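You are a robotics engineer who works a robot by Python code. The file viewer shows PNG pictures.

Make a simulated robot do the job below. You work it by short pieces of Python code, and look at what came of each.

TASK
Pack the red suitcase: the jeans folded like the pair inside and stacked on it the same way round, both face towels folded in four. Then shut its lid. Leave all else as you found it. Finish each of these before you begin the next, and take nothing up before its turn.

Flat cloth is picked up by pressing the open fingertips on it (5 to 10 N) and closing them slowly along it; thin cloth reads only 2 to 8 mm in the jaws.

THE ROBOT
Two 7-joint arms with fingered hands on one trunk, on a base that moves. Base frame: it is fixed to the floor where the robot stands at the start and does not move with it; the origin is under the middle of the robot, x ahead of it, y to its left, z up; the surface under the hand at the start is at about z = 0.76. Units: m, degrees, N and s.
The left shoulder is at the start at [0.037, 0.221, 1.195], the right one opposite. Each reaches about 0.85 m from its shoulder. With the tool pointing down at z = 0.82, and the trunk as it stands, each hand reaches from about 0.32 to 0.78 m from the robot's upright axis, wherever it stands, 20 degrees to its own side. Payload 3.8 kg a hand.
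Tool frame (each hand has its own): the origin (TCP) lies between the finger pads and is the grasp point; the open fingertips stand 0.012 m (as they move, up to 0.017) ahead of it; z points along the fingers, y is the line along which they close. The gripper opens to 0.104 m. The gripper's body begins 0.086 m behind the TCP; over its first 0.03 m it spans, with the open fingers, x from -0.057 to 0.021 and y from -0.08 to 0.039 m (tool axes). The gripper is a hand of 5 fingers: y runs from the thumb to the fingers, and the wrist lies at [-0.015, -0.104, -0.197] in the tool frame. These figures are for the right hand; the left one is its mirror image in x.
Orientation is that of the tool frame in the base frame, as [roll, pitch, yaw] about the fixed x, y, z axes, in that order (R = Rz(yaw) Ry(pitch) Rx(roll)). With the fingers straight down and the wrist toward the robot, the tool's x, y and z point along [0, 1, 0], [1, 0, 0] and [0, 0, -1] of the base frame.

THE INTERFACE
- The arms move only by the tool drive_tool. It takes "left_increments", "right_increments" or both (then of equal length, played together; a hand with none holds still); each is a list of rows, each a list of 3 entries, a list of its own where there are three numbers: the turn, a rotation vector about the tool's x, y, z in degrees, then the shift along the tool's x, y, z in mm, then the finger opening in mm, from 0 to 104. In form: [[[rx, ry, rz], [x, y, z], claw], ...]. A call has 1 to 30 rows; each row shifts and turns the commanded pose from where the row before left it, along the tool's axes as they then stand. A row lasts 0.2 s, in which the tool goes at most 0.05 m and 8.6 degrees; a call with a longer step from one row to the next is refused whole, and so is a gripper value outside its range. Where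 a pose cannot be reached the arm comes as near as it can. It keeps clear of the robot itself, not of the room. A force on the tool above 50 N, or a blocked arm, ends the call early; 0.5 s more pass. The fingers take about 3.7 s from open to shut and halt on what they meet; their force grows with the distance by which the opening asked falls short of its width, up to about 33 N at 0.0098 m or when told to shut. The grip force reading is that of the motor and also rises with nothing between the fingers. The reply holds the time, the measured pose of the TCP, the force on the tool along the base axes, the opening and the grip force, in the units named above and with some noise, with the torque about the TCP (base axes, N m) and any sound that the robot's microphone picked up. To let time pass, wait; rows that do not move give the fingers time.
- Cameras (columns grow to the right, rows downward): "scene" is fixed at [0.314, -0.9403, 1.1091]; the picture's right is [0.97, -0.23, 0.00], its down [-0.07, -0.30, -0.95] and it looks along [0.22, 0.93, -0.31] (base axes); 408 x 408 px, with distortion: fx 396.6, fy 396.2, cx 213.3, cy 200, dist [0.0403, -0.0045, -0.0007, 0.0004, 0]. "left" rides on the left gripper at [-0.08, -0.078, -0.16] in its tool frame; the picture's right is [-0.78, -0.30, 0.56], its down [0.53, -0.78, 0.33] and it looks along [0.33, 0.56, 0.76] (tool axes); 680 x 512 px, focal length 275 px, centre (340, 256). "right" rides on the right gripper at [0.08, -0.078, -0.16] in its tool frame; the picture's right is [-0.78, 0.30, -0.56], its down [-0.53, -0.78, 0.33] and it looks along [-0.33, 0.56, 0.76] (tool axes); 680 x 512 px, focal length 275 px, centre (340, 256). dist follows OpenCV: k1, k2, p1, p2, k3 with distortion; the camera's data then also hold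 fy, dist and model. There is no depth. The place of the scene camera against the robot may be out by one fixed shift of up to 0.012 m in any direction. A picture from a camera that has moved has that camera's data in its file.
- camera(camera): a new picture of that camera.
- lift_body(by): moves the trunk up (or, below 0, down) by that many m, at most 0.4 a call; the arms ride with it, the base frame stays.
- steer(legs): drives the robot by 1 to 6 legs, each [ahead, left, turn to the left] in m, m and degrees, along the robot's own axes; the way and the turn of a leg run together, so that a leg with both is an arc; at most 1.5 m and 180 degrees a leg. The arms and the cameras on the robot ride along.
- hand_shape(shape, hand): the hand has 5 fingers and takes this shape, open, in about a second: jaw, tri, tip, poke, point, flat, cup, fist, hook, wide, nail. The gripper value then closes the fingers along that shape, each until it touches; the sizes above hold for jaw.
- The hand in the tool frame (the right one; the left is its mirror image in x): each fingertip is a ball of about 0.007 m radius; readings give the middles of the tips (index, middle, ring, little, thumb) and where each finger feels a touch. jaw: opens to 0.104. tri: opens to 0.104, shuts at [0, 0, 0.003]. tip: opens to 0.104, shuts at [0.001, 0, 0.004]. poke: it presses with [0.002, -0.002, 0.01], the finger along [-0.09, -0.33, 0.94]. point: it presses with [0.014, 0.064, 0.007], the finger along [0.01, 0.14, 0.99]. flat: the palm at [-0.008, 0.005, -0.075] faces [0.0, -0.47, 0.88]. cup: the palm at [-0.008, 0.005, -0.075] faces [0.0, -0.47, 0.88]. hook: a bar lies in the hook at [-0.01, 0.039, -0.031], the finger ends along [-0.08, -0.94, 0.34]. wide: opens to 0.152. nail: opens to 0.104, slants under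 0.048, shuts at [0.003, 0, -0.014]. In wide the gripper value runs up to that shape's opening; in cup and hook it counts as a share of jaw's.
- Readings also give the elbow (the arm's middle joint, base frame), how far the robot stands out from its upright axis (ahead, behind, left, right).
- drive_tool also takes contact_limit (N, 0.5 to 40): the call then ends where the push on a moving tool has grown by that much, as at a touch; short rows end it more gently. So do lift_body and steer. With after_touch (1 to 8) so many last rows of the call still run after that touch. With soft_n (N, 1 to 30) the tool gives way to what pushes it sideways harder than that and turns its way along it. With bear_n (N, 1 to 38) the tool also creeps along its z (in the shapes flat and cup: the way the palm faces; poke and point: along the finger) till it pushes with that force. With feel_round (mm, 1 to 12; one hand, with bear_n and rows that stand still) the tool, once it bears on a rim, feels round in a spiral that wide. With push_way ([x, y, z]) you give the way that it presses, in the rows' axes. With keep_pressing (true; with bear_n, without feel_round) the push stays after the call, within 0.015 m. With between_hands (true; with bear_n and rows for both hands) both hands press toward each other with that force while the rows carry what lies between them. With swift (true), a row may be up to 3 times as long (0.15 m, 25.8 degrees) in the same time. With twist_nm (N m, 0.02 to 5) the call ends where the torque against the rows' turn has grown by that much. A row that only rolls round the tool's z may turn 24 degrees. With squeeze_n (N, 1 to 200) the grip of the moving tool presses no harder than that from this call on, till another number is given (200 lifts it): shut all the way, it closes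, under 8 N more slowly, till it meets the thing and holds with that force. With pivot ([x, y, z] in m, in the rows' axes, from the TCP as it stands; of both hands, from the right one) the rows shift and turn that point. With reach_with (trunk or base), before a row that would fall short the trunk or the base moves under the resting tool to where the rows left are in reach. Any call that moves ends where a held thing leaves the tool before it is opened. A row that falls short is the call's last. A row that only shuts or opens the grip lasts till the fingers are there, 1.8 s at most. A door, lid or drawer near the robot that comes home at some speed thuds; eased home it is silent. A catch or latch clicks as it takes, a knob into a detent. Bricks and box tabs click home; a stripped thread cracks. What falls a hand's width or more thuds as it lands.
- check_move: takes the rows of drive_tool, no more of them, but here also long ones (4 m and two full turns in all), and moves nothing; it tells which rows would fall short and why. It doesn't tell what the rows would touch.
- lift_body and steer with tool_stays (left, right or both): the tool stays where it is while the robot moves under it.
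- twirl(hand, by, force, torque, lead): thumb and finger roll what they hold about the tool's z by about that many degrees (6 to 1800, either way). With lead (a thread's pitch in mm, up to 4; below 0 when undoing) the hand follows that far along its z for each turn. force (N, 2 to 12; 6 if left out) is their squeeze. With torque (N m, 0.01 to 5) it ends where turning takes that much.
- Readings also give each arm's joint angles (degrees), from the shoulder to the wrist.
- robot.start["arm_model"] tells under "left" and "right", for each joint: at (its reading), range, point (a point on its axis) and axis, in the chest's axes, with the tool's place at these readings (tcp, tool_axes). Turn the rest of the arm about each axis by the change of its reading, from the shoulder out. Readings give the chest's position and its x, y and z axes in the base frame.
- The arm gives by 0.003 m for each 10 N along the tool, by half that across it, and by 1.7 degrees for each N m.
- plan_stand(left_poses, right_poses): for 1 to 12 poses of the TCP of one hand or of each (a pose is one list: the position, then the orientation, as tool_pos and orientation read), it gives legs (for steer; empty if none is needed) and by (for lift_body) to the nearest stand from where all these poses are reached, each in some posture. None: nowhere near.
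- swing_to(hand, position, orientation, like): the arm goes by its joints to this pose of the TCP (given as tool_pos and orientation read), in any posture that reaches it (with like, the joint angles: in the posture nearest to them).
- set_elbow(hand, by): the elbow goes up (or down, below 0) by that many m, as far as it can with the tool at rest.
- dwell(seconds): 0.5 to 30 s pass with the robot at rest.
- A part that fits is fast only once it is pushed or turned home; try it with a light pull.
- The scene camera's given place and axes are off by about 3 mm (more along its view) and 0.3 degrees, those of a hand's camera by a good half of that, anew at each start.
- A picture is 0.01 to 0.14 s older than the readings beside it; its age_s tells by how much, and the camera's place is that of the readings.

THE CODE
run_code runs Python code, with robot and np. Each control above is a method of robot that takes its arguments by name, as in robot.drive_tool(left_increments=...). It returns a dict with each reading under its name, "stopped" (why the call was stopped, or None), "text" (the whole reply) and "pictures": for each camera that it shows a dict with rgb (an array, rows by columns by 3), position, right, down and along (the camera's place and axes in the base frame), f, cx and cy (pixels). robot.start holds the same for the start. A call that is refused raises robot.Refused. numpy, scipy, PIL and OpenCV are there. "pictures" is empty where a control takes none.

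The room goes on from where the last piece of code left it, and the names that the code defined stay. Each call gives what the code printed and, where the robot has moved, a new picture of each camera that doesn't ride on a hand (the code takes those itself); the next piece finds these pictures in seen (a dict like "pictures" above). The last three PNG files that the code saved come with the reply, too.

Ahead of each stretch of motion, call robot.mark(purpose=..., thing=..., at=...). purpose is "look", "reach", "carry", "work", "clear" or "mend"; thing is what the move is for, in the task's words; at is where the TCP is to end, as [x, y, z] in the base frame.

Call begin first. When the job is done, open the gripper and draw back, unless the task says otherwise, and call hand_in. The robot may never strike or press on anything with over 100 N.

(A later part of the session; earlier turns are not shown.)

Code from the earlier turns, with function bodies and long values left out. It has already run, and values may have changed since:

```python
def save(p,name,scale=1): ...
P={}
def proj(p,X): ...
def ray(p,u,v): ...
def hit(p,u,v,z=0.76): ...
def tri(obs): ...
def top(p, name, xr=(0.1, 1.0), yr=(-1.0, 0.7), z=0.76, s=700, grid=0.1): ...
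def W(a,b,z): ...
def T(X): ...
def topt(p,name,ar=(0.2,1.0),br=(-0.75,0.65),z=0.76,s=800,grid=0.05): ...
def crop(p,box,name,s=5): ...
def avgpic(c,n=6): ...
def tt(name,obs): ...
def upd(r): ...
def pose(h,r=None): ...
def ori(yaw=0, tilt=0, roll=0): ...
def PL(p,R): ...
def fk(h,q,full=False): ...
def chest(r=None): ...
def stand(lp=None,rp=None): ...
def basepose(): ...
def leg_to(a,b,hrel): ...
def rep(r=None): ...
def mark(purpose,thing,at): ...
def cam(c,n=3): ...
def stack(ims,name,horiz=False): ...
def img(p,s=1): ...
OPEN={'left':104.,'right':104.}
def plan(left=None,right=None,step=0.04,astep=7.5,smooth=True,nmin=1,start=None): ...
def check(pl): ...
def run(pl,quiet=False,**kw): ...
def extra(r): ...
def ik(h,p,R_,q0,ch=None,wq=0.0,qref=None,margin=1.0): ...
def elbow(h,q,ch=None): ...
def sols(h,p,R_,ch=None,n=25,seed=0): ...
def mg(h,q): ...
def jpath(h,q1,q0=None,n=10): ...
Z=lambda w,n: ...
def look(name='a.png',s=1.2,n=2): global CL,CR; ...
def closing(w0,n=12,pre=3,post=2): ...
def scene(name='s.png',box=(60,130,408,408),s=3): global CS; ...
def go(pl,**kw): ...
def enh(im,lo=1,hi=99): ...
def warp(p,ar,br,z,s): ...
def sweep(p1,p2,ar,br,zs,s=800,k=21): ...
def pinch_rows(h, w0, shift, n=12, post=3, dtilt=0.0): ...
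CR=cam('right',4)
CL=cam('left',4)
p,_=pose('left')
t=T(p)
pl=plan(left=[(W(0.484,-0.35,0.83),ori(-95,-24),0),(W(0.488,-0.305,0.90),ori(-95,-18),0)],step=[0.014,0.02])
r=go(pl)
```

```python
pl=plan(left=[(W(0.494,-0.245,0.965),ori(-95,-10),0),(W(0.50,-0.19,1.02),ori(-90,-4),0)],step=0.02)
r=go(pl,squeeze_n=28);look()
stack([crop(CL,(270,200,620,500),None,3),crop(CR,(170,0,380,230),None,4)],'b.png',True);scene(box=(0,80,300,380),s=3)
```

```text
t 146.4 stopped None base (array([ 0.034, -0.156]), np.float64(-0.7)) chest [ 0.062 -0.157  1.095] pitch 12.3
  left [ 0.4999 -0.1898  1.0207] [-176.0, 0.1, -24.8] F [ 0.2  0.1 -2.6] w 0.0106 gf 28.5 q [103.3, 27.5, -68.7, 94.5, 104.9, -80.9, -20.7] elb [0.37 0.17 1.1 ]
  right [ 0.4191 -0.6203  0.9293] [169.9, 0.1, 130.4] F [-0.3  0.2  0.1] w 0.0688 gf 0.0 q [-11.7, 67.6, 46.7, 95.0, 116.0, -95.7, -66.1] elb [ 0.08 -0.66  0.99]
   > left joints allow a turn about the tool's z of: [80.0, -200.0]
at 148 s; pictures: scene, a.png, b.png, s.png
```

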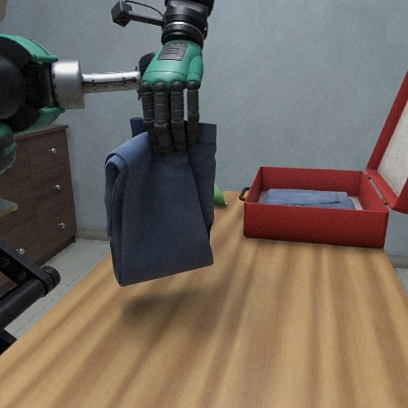

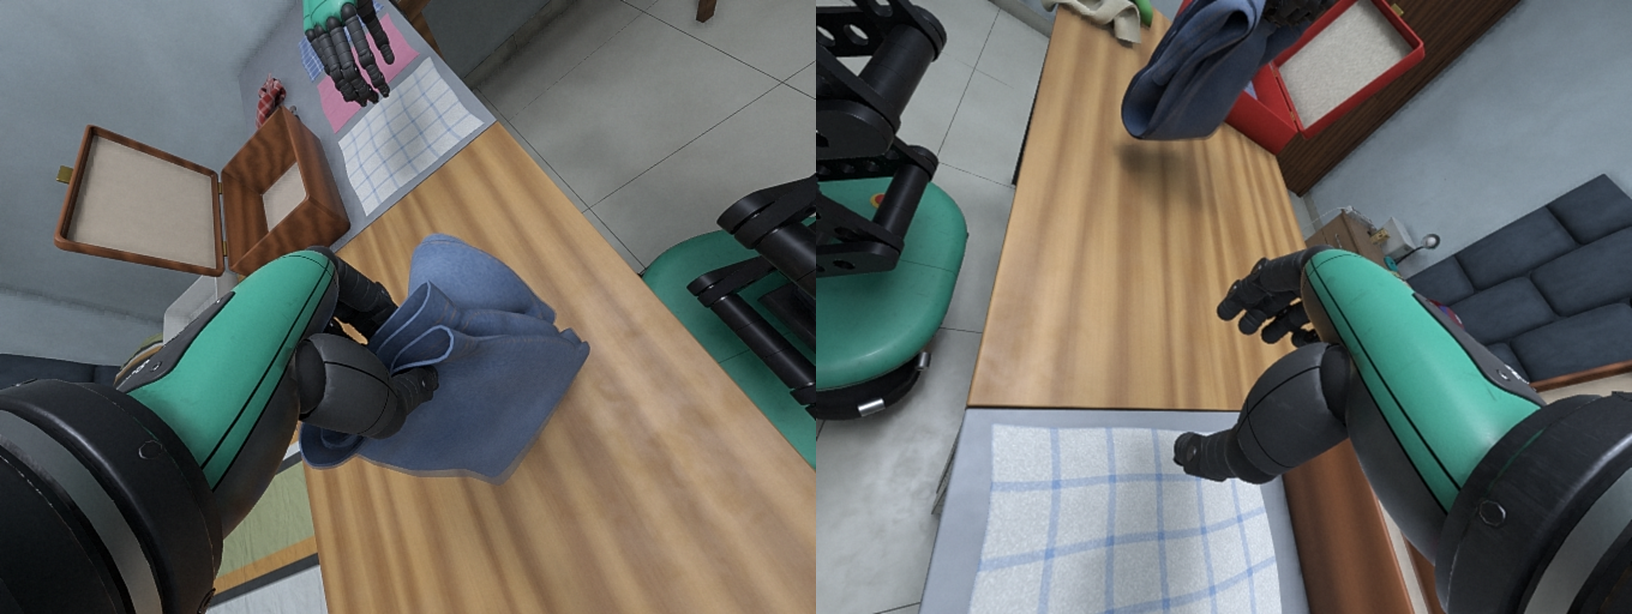

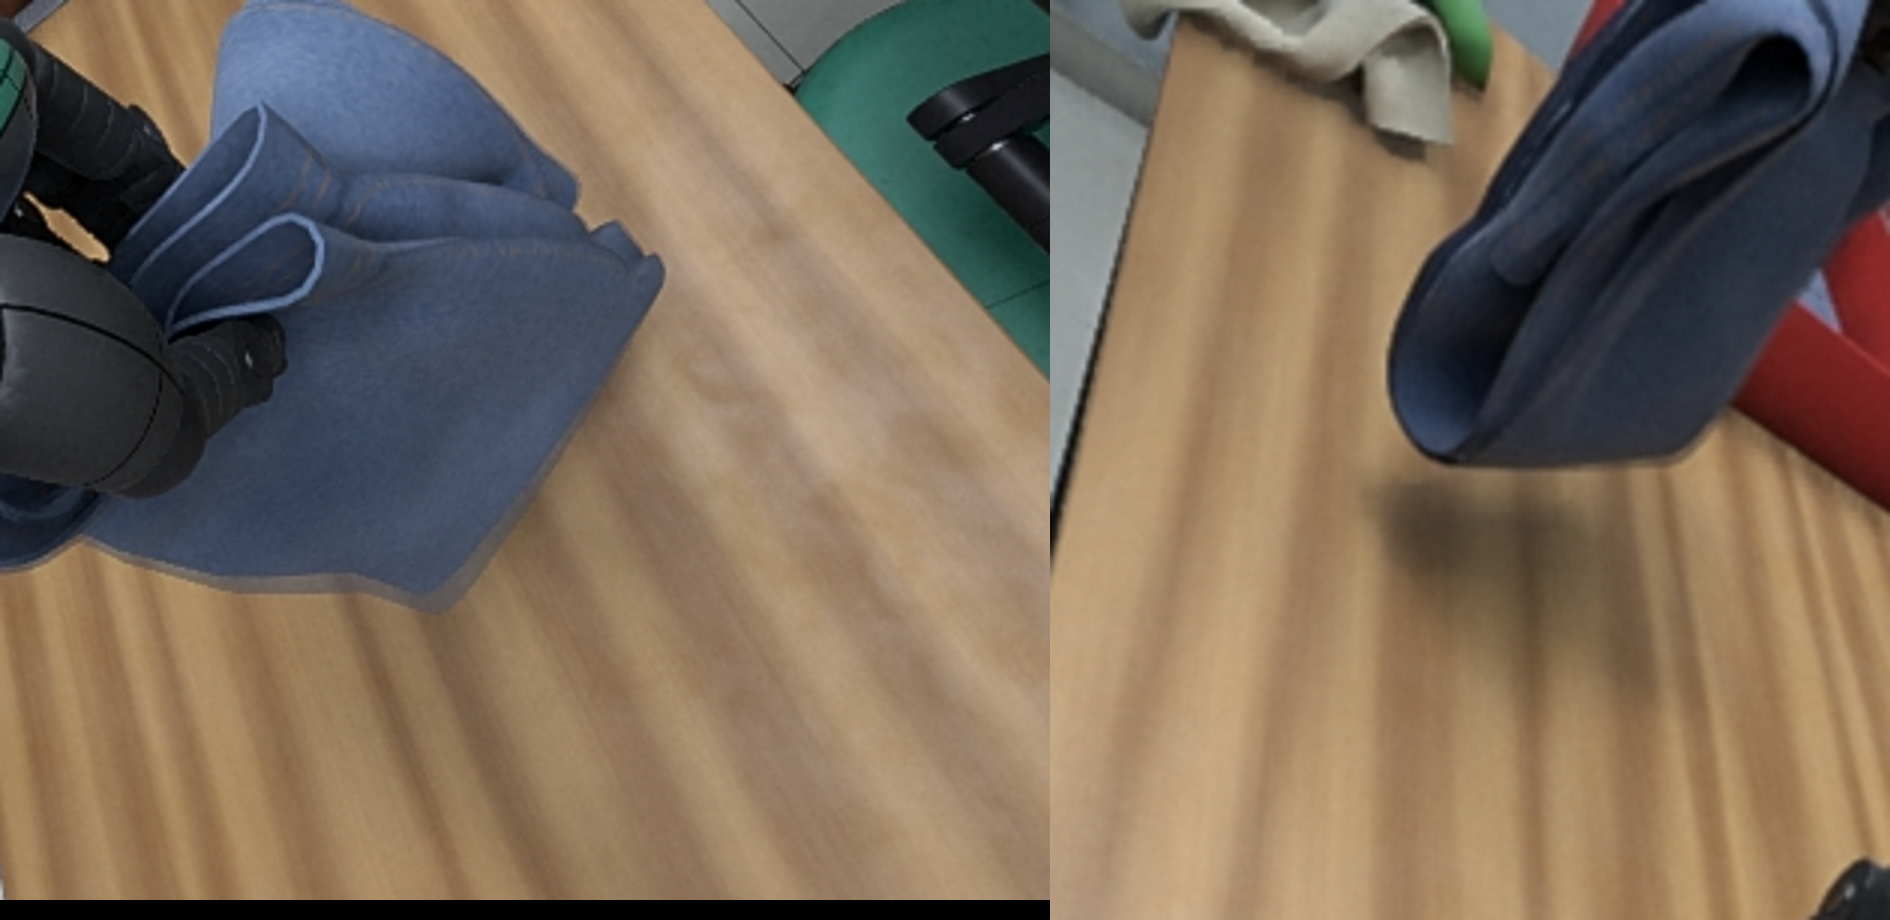

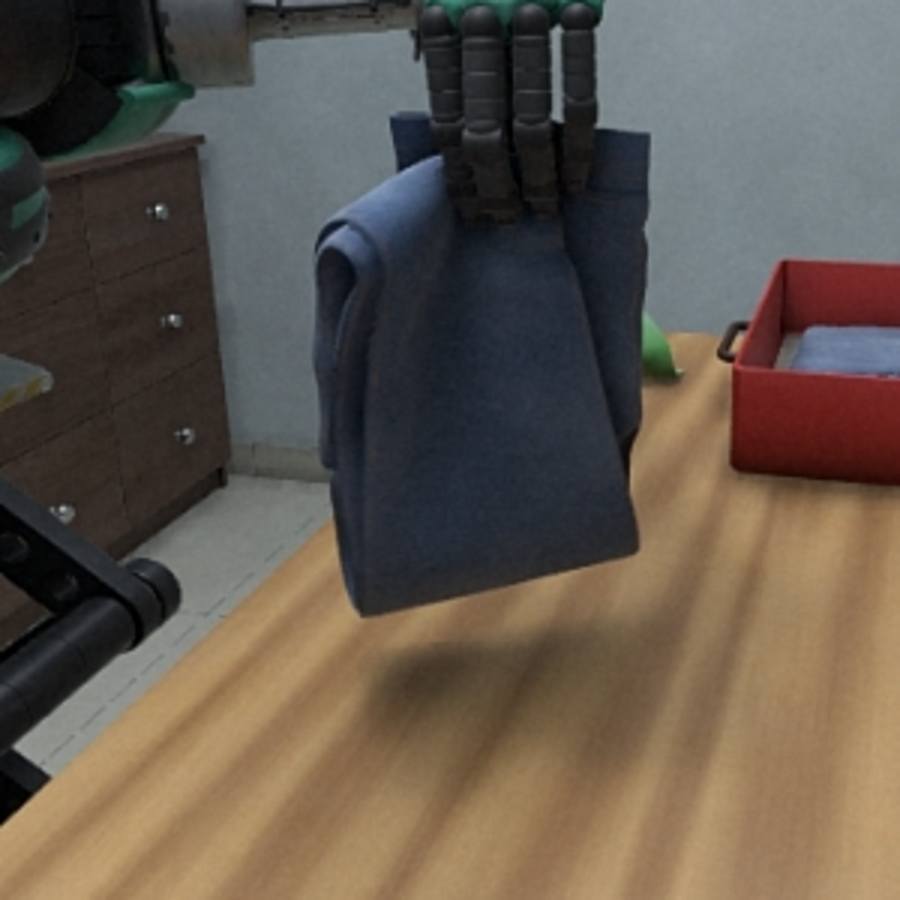

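```python
pl=plan(left=[(W(0.53,-0.10,1.065),ori(-62,-3),0),(W(0.60,0.10,1.085),ori(-5,-3),0)],step=0.025,astep=5.5)
r=go(pl)
if r:
    print(stand([PL(W(0.80,0.372,0.81),ori(0,-5))]))
    r=upd(robot.steer(legs=[leg_to(0.035,0.10,0)]));rep();extra(r)
    look(n=1);scene(box=(100,20,408,280),s=3)
```

```text
t 153.1 stopped None base (array([ 0.034, -0.156]), np.float64(-0.7)) chest [ 0.062 -0.157  1.094] pitch 12.3
  left [0.5983 0.0997 1.0855] [-176.9, -0.2, 60.8] F [ 0.2 -0.  -2.7] w 0.0103 gf 27.5 q [113.7, 58.5, -70.7, 97.4, 80.3, -90.0, 33.1] elb [0.28 0.3  1.13]
  right [ 0.4192 -0.6204  0.9292] [169.9, 0.1, 130.4] F [-0.3  0.2  0.2] w 0.0688 gf 0.0 q [-11.7, 67.6, 46.7, 95.1, 116.0, -95.7, -66.0] elb [ 0.08 -0.66  0.99]
   > left joints allow a turn about the tool's z of: [100.0, -120.0]
(array([0.038, 0.144]), np.float64(-30.7), -0.1)
t 155.7 stopped None base (array([0.03 , 0.103]), np.float64(0.3)) chest [0.062 0.103 1.095] pitch 12.3
  left [0.5953 0.3655 1.0852] [-176.9, -0.2, 61.3] F [ 0.1  0.  -2.7] w 0.0102 gf 28.2 q [113.7, 58.6, -70.7, 97.3, 80.3, -90.0, 33.0] elb [0.27 0.56 1.13]
  right [ 0.4233 -0.3564  0.9295] [169.9, 0.2, 131.0] F [-0.4  0.4  0.2] w 0.0688 gf 0.1 q [-11.7, 67.6, 46.7, 95.1, 116.0, -95.7, -66.0] elb [ 0.08 -0.4   1.  ]
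at 157 s; pictures: scene, a.png, s.png
```

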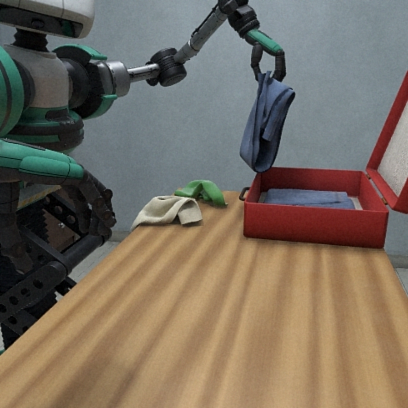

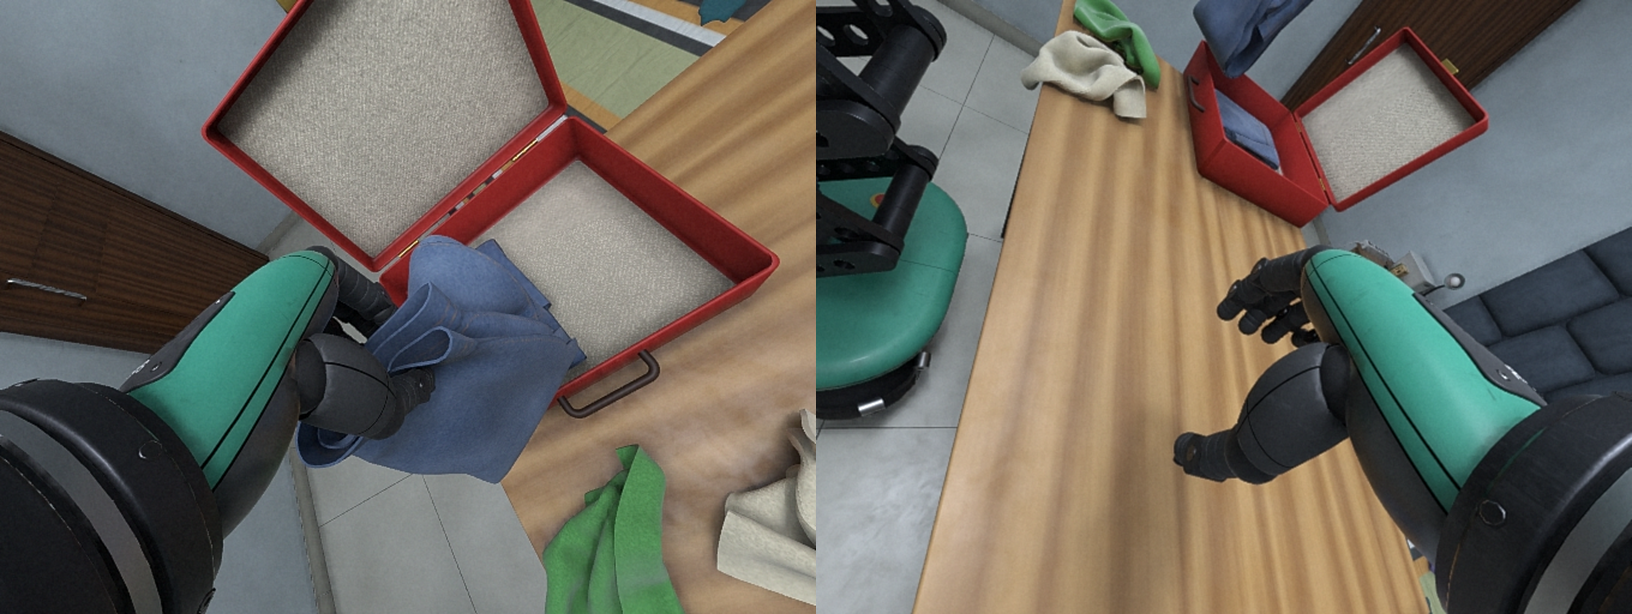

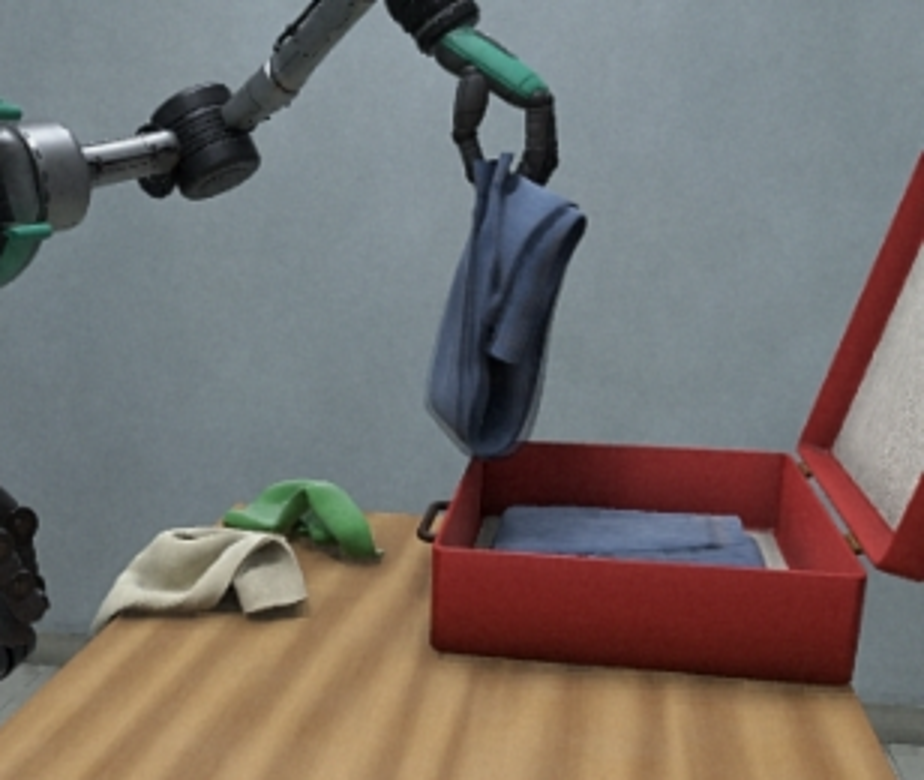

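```python
CL=cam('left',4);CR=cam('right',4);CS=cam('scene',4)
stack([enh(crop(CL,(380,180,520,420),None,4)),enh(crop(CR,(290,0,420,100),None,5)),enh(crop(CS,(225,60,310,185),None,7))],'b.png',True)
topt(CL,'c.png',ar=(0.5,0.95),br=(0.05,0.55),z=0.838,s=1800)
```

```text
at 161 s; pictures: b.png, c.png
```

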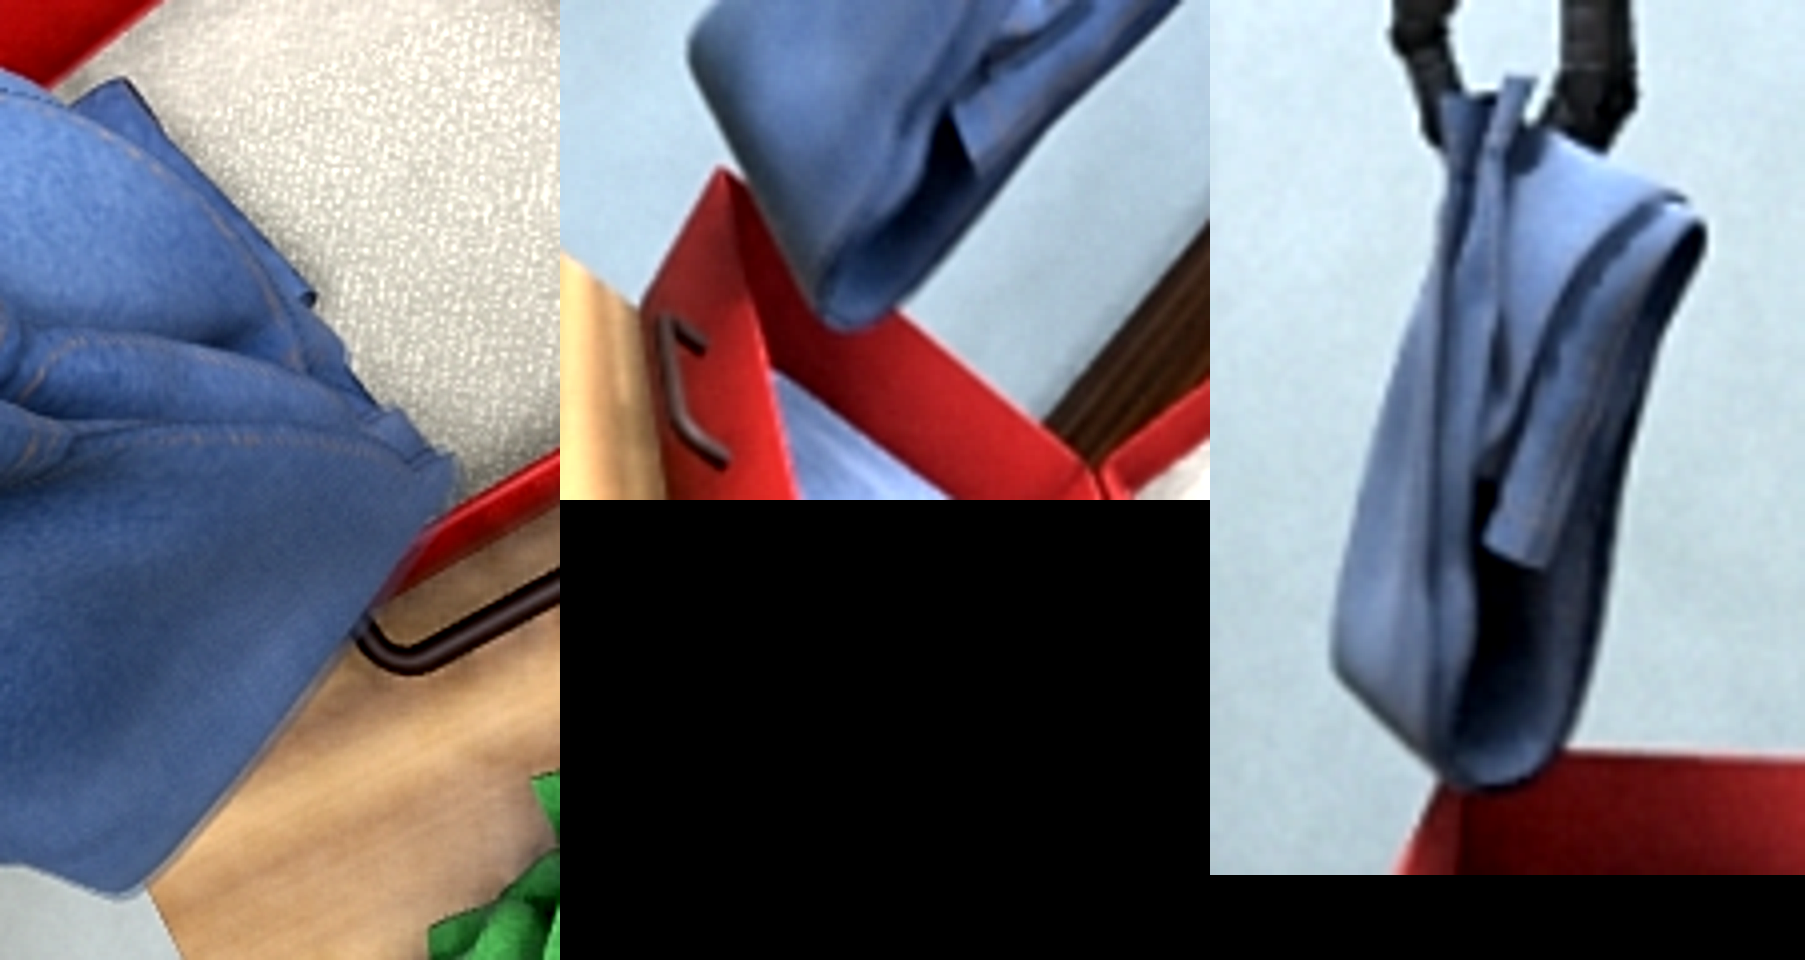

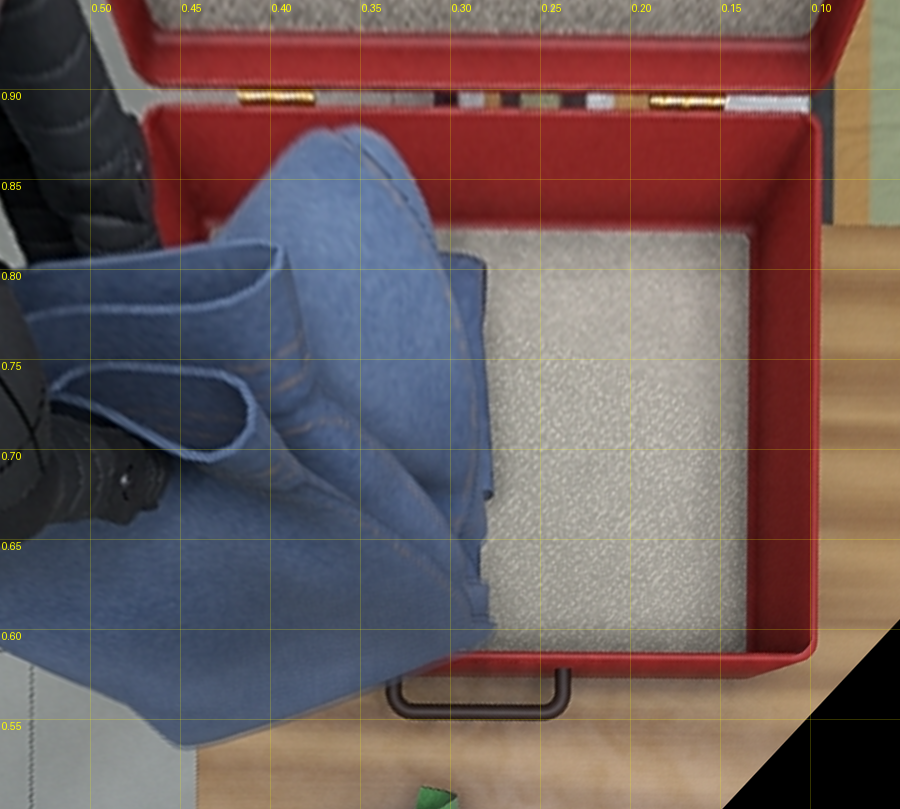

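```python
tt('left bottom',[(CL,380+120/4,180+895/4),(CR,290+(690-560)/5,45/5),(CS,225+(1333-1210)/7,60+665/7)])
tt('right bottom',[(CR,290+(840-560)/5,330/5),(CS,225+(1490-1210)/7,60+790/7)])
tt('right low side',[(CL,380+440/4,180+510/4),(CR,290+(820-560)/5,300/5),(CS,225+(1440-1210)/7,60+740/7)])
tt('hem fold corner',[(CL,445/1.2,236/1.2),(CS,225+(1690-1210)/7,60+210/7)])
tt('lid top left',[(CL,203/1.2,130/1.2),(CR,(1406-816)/1.2,28/1.2)])
tt('lid top right',[(CR,(1488-816)/1.2,118/1.2),(CR,(1488-816)/1.2,118/1.2+1e-3),(P['left'],360/1.6,-60/1.6)])
rep()
```

```text
left bottom [0.536 0.435 0.876] [array([-0.4, -2. ]), array([-1.3,  0.3]), array([ 0.1, -0.8])]
right bottom [0.614 0.282 0.862] [array([-0.6,  0.9]), array([ 0.1, -0.8])]
right low side [0.592 0.287 0.872] [array([-2.8, -6.8]), array([-1.4, -3.7]), array([-0.9,  1.8])]
hem fold corner [0.673 0.309 1.066] [array([0.6, 0.7]), array([ 0.2, -0.2])]
lid top left [0.975 0.462 1.132] [array([1.9, 2.6]), array([ 1.4, -0.6])]
lid top right [1.432 0.485 1.15 ] [array([-9.8,  0.2]), array([-9.8,  0.2]), array([ -4.2, -36. ])]
t 155.7 stopped None base (array([0.03 , 0.103]), np.float64(0.3)) chest [0.062 0.103 1.095] pitch 12.3
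  left [0.5953 0.3655 1.0852] [-176.9, -0.2, 61.3] F [ 0.1  0.  -2.7] w 0.0102 gf 28.2 q [113.7, 58.6, -70.7, 97.3, 80.3, -90.0, 33.0] elb [0.27 0.56 1.13]
  right [ 0.4233 -0.3564  0.9295] [169.9, 0.2, 131.0] F [-0.4  0.4  0.2] w 0.0688 gf 0.1 q [-11.7, 67.6, 46.7, 95.1, 116.0, -95.7, -66.0] elb [ 0.08 -0.4   1.  ]
at 161 s; pictures: none, as the robot has not moved
```

```python
stack([enh(crop(CS,(0,140,200,380),None,4)),enh(crop(CR,(0,0,240,260),None,4))],'b.png',True)
```

```text
at 161 s; pictures: b.png
```

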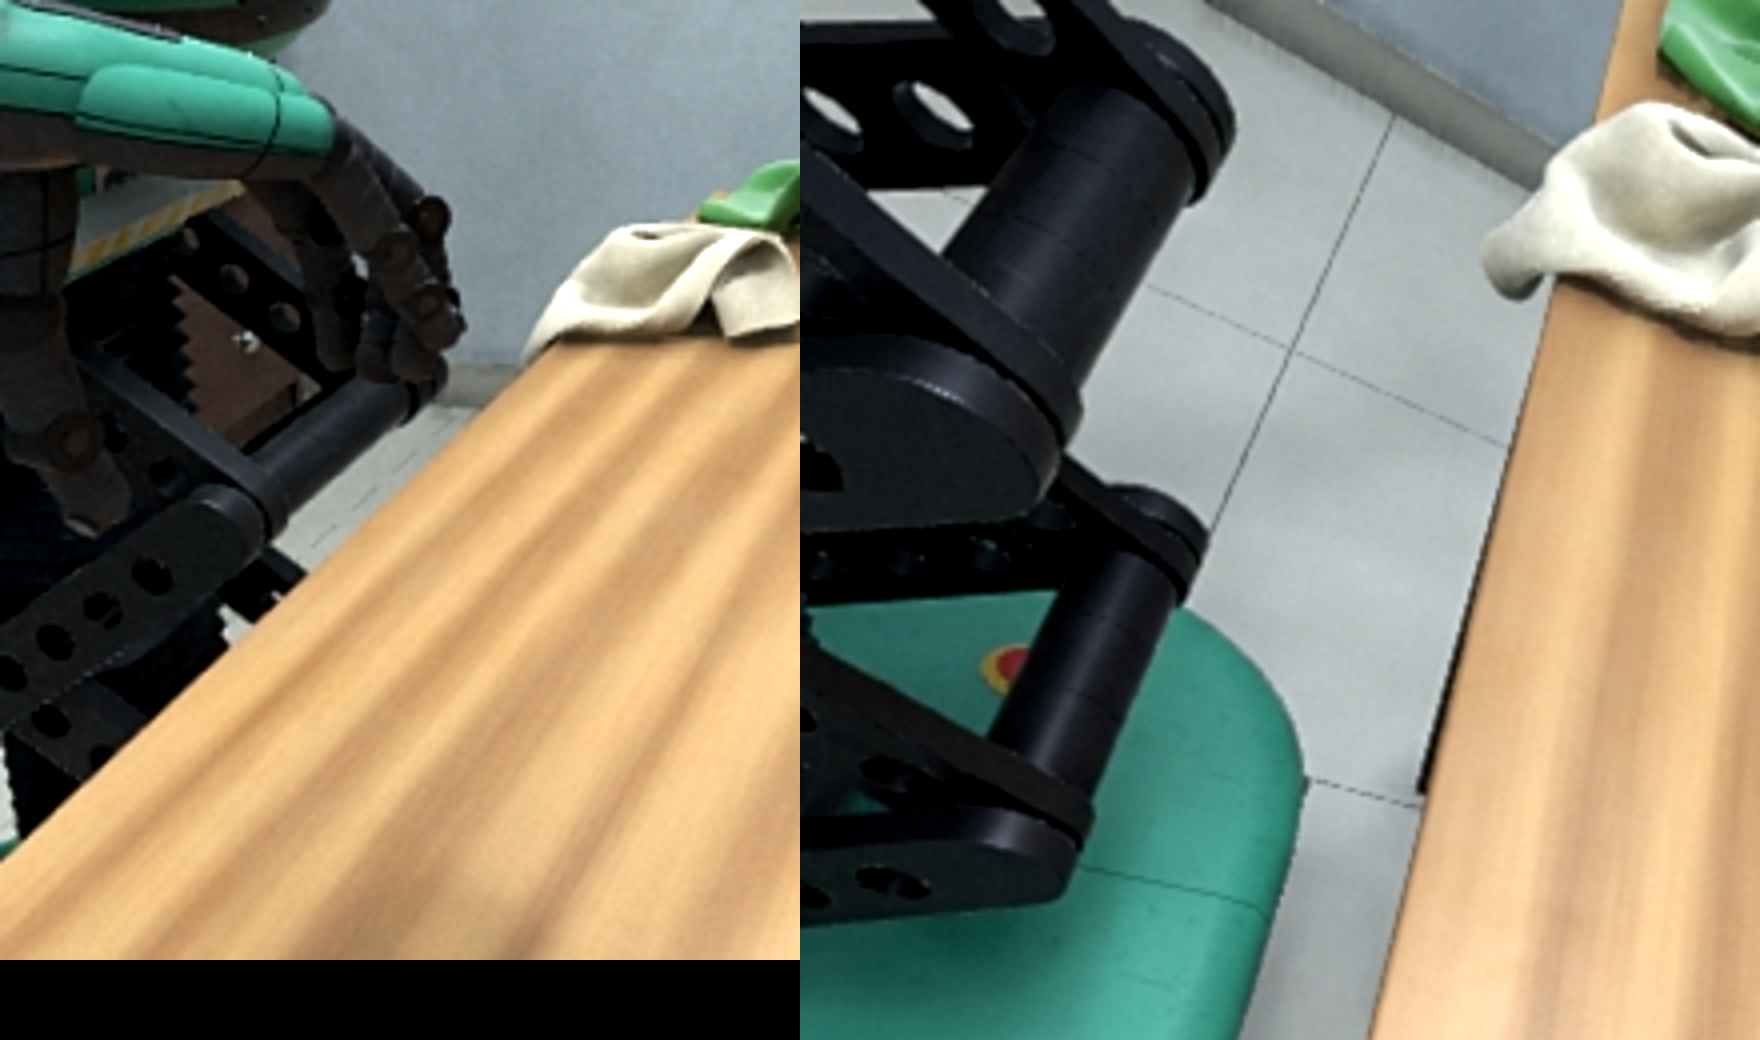

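```python
tt('knee',[(CS,280/4,140+510/4),(CR,(1078-800)/4,410/4)])
for z in [0.2,0.25,0.3]: print(z,T(hit(CR,(1290-800)/4,850/4,z)))
print('table panel',T(hit(CR,(1420-800)/4,795/4,0.0)))
pl=plan(left=[(W(0.648,0.372,1.075),ori(-17,-3),0)],step=0.01,astep=2.5)
r=go(pl)
r=upd(robot.lift_body(by=-0.06));rep();extra(r)
look(n=1);scene(box=(180,20,408,260),s=4)
```

```text
knee [0.188 0.027 0.676] [array([-0.1,  0.1]), array([ 0.2, -0.1])]
0.2 [0.25331564 0.18624903 0.2       ]
0.25 [0.2563725  0.15156461 0.25      ]
0.3 [0.25942937 0.11688019 0.3       ]
table panel [0.32753439 0.42727227 0.        ]
t 165.4 stopped None base (array([0.03 , 0.103]), np.float64(0.3)) chest [0.062 0.102 1.095] pitch 12.3
  left [0.6484 0.3711 1.0753] [-177.0, 0.0, 48.9] F [-0.2 -0.3 -2.4] w 0.01 gf 27.8 q [110.7, 51.9, -69.6, 81.6, 83.5, -84.4, 12.7] elb [0.3  0.54 1.13]
  right [ 0.4229 -0.3573  0.9292] [169.9, 0.1, 131.0] F [-0.4  0.4  0.1] w 0.0688 gf 0.0 q [-11.7, 67.6, 46.7, 95.1, 116.0, -95.7, -66.0] elb [ 0.08 -0.4   1.  ]
   > left joints allow a turn about the tool's z of: [70.0, -120.0]
t 166.8 stopped None base (array([0.03 , 0.103]), np.float64(0.3)) chest [0.088 0.102 1.027] pitch 17.8
  left [0.6471 0.3708 1.018 ] [-177.2, 0.0, 48.5] F [-0.2  0.  -2.8] w 0.01 gf 28.6 q [95.7, 44.3, -34.9, 87.5, 66.3, -101.9, 11.0] elb [0.35 0.52 0.99]
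  right [ 0.4225 -0.3574  0.8706] [169.8, 0.1, 131.0] F [-0.4  0.1 -0.3] w 0.0688 gf 0.1 q [12.9, 54.4, 46.2, 99.0, 104.0, -112.3, -58.9] elb [ 0.13 -0.37  0.86]
at 168 s; pictures: scene, a.png, s.png
```

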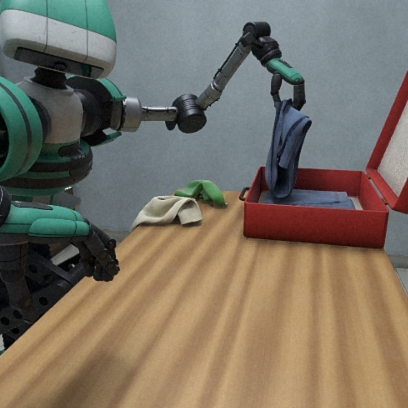

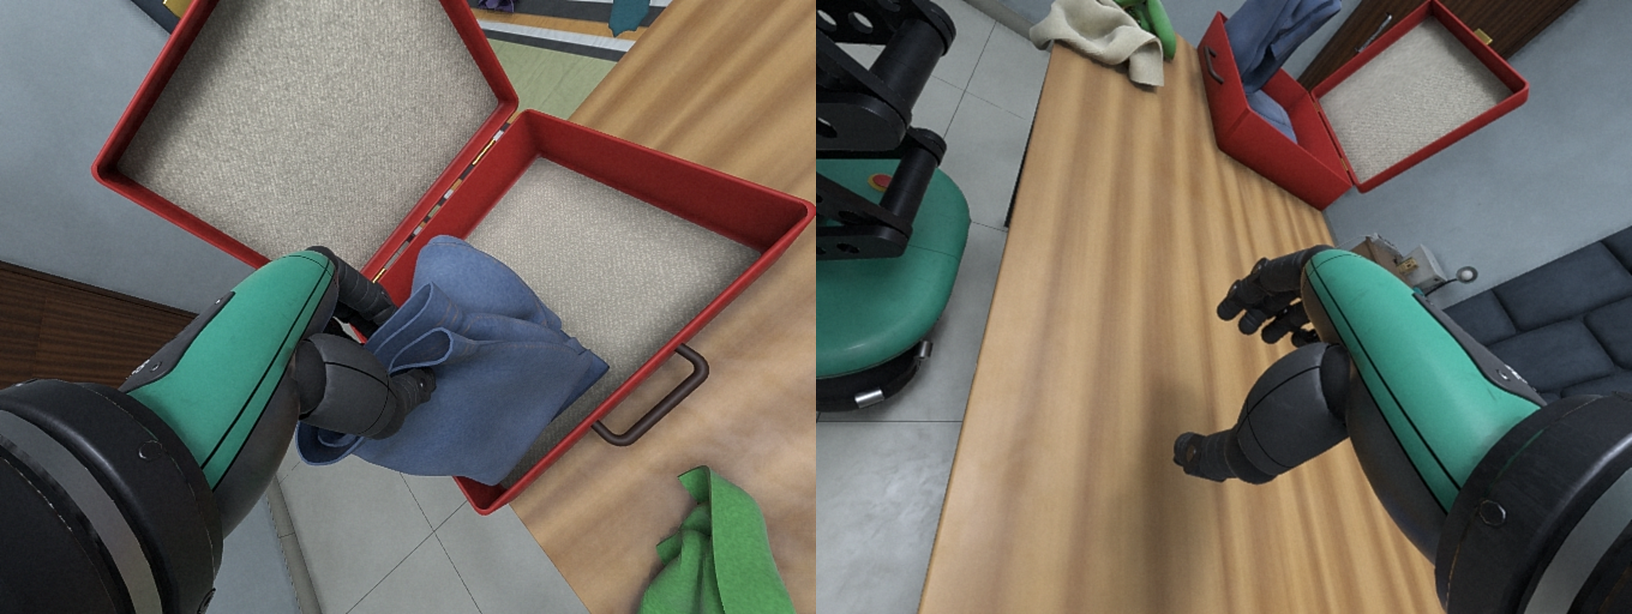

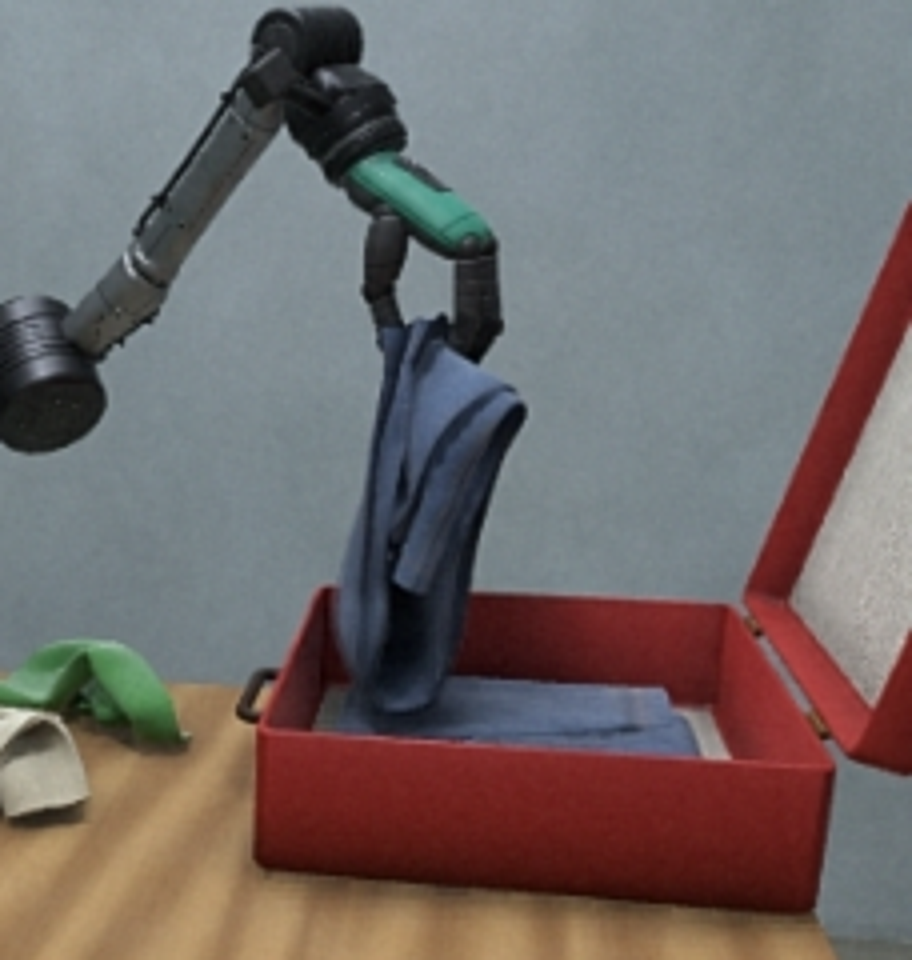

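```python
tt('left bottom',[(CL,500/1.2,483/1.2),(CS,180+340/4,20+650/4)])
tt('right bottom',[(CR,(1250-816)/1.2,90/1.2),(CS,180+400/4,20+714/4)])
print('model corner',T(hit(CL,607/1.2,367/1.2,0.772)))
topt(CL,'c.png',ar=(0.52,0.92),br=(0.05,0.55),z=0.80,s=1800)
```

```text
left bottom [0.603 0.452 0.788] [array([-1. , -1.1]), array([-0.6,  0.1])]
right bottom [0.655 0.271 0.805] [array([-1.9,  3.6]), array([ 0. , -3.3])]
model corner [0.61292686 0.28353571 0.772     ]
at 168 s; pictures: c.png
```

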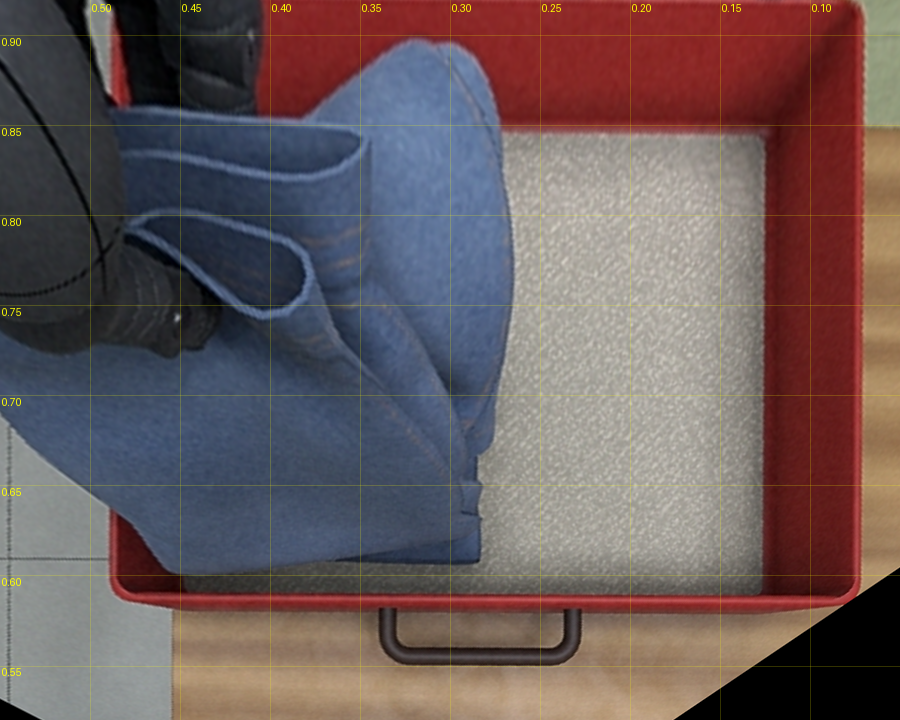

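```python
pl=plan(left=[(W(0.644,0.371,1.005),ori(-24,-3),0),(W(0.675,0.371,0.983),ori(-19,-4),0),(W(0.735,0.372,0.932),ori(-9,-8),0)],step=[0.004,0.012,0.016],astep=2.5)
r=go(pl);look(n=1);scene(box=(200,60,408,260),s=4)
topt(CL,'c.png',ar=(0.52,0.92),br=(0.05,0.55),z=0.80,s=1800)
```

```text
t 172.6 stopped None base (array([0.03 , 0.103]), np.float64(0.3)) chest [0.088 0.102 1.027] pitch 17.8
  left [0.7349 0.3722 0.9291] [-171.8, 0.0, 56.7] F [ 0.   0.2 -2. ] w 0.01 gf 27.6 q [96.1, 33.2, -42.5, 64.6, 55.2, -92.2, 8.4] elb [0.38 0.47 0.98]
  right [ 0.4229 -0.3573  0.8692] [169.9, 0.0, 131.0] F [-0.6  0.3 -0.2] w 0.0688 gf 0.1 q [12.7, 54.4, 46.1, 98.9, 104.0, -112.2, -59.1] elb [ 0.13 -0.37  0.86]
   > left joints allow a turn about the tool's z of: [40.0, -90.0]
at 173 s; pictures: scene, a.png, s.png, c.png
```

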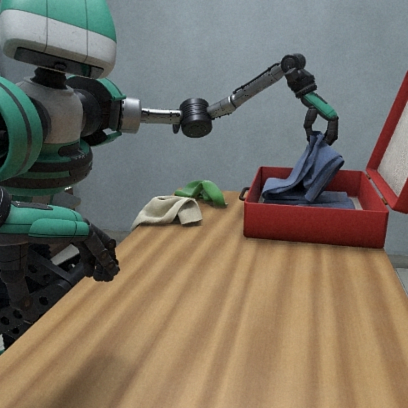

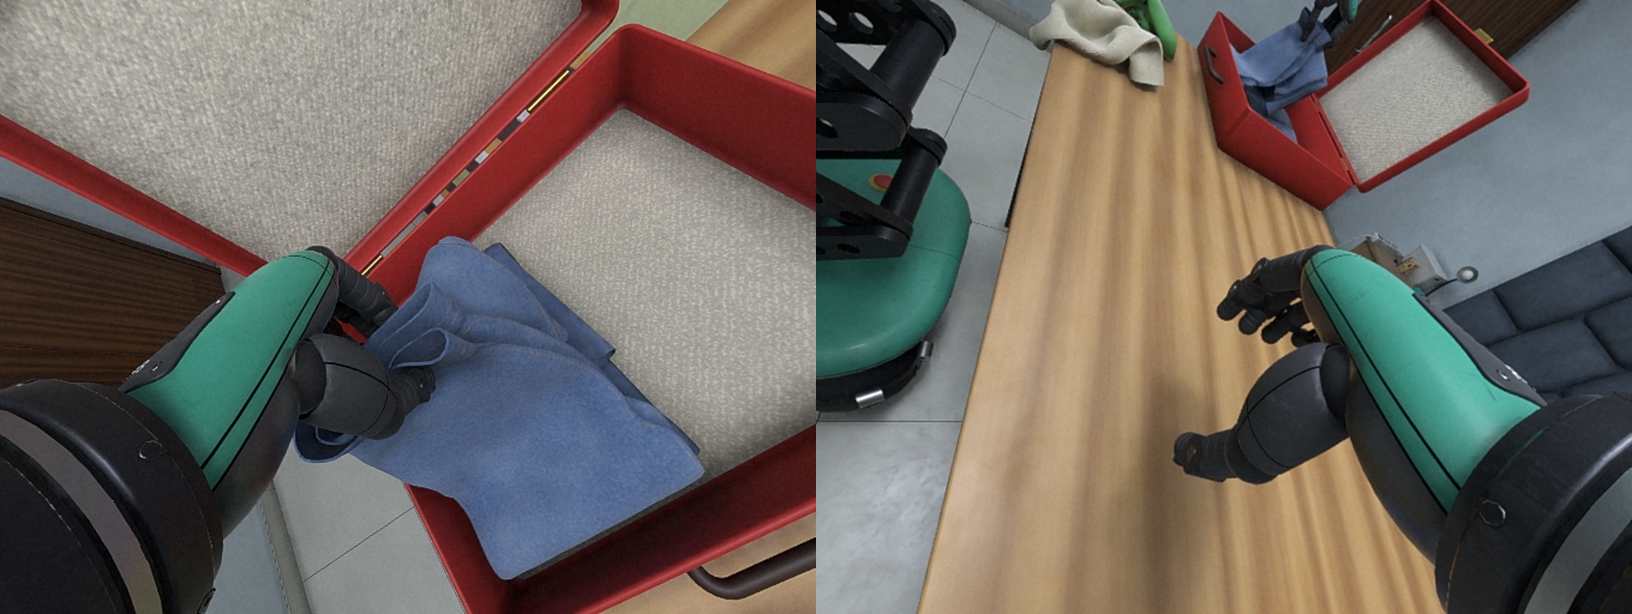

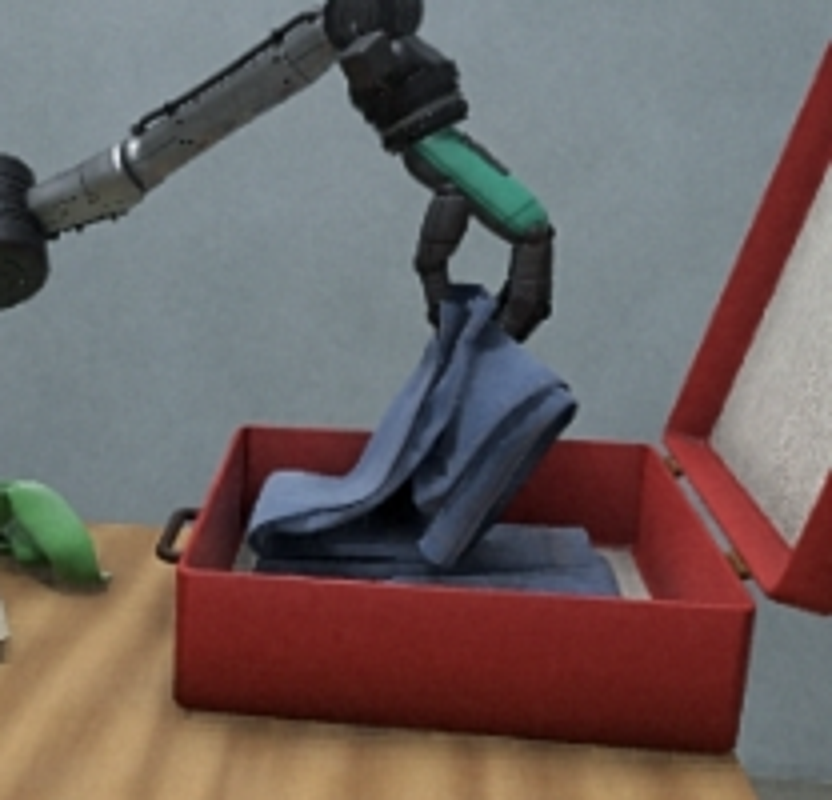

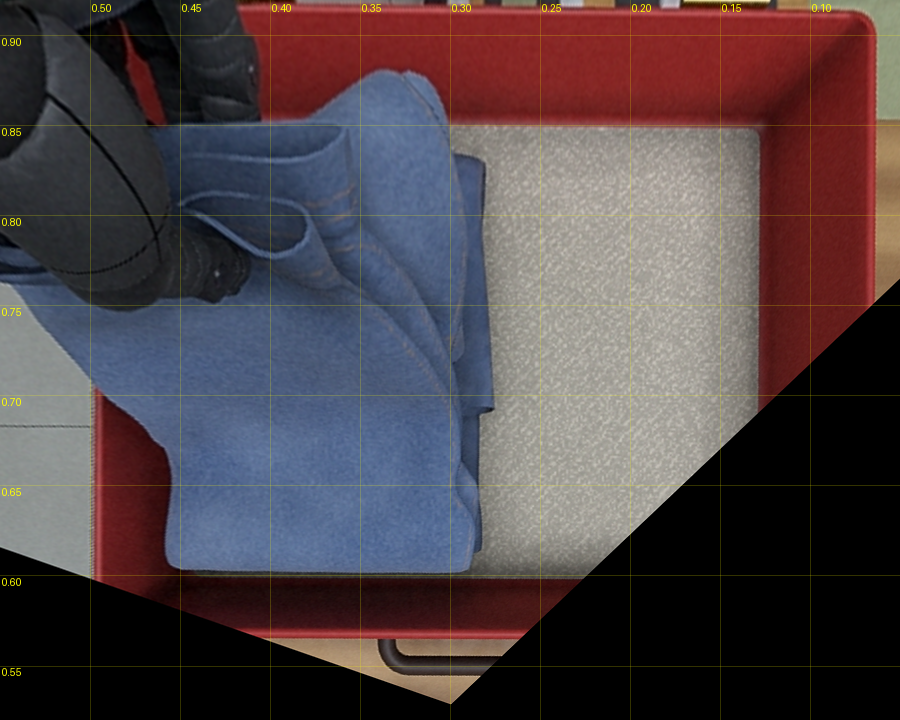

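```python
for tl in [-22,-18,-14]:
    pl=plan(left=[(W(0.782,0.369,0.87),ori(-2,tl*0.75),0),(W(0.803,0.367,0.818),ori(0,tl),0)],step=[0.016,0.012],astep=2.5)
    r=go(pl)
    if r: print(tl);break
look(n=1);scene(box=(200,90,408,260),s=5)
topt(CL,'c.png',ar=(0.52,0.92),br=(0.05,0.55),z=0.80,s=1800)
```

```text
NOT RUN: left hand would fall short: row 6, 7, 8, 9, 10 (row 6: the arm is stretched; short by 0.008 m and 1.0 degrees; no clear posture reaches the last pose from here; it does with the base 0.1 m ahead and 0.0 to the left; it does with the tool turned by [9.0, -27.0, -8.0] degrees about the base axes; with reach_with the robot looks for a place from which the rows are in reach)
NOT RUN: left hand would fall short: row 8, 9, 10 (row 8: the arm is stretched; short by 0.012 m and 1.0 degrees; the last pose is in reach with the trunk moved by -0.05 m; with reach_with the robot looks for a place from which the rows are in reach)
NOT RUN: left hand would fall short: row 10 (row 10: the arm is stretched; short by 0.005 m and 1.0 degrees; the last pose is in reach with the trunk moved by -0.05 m; with reach_with the robot looks for a place from which the rows are in reach)
at 173 s; pictures: scene, a.png, s.png, c.png
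```

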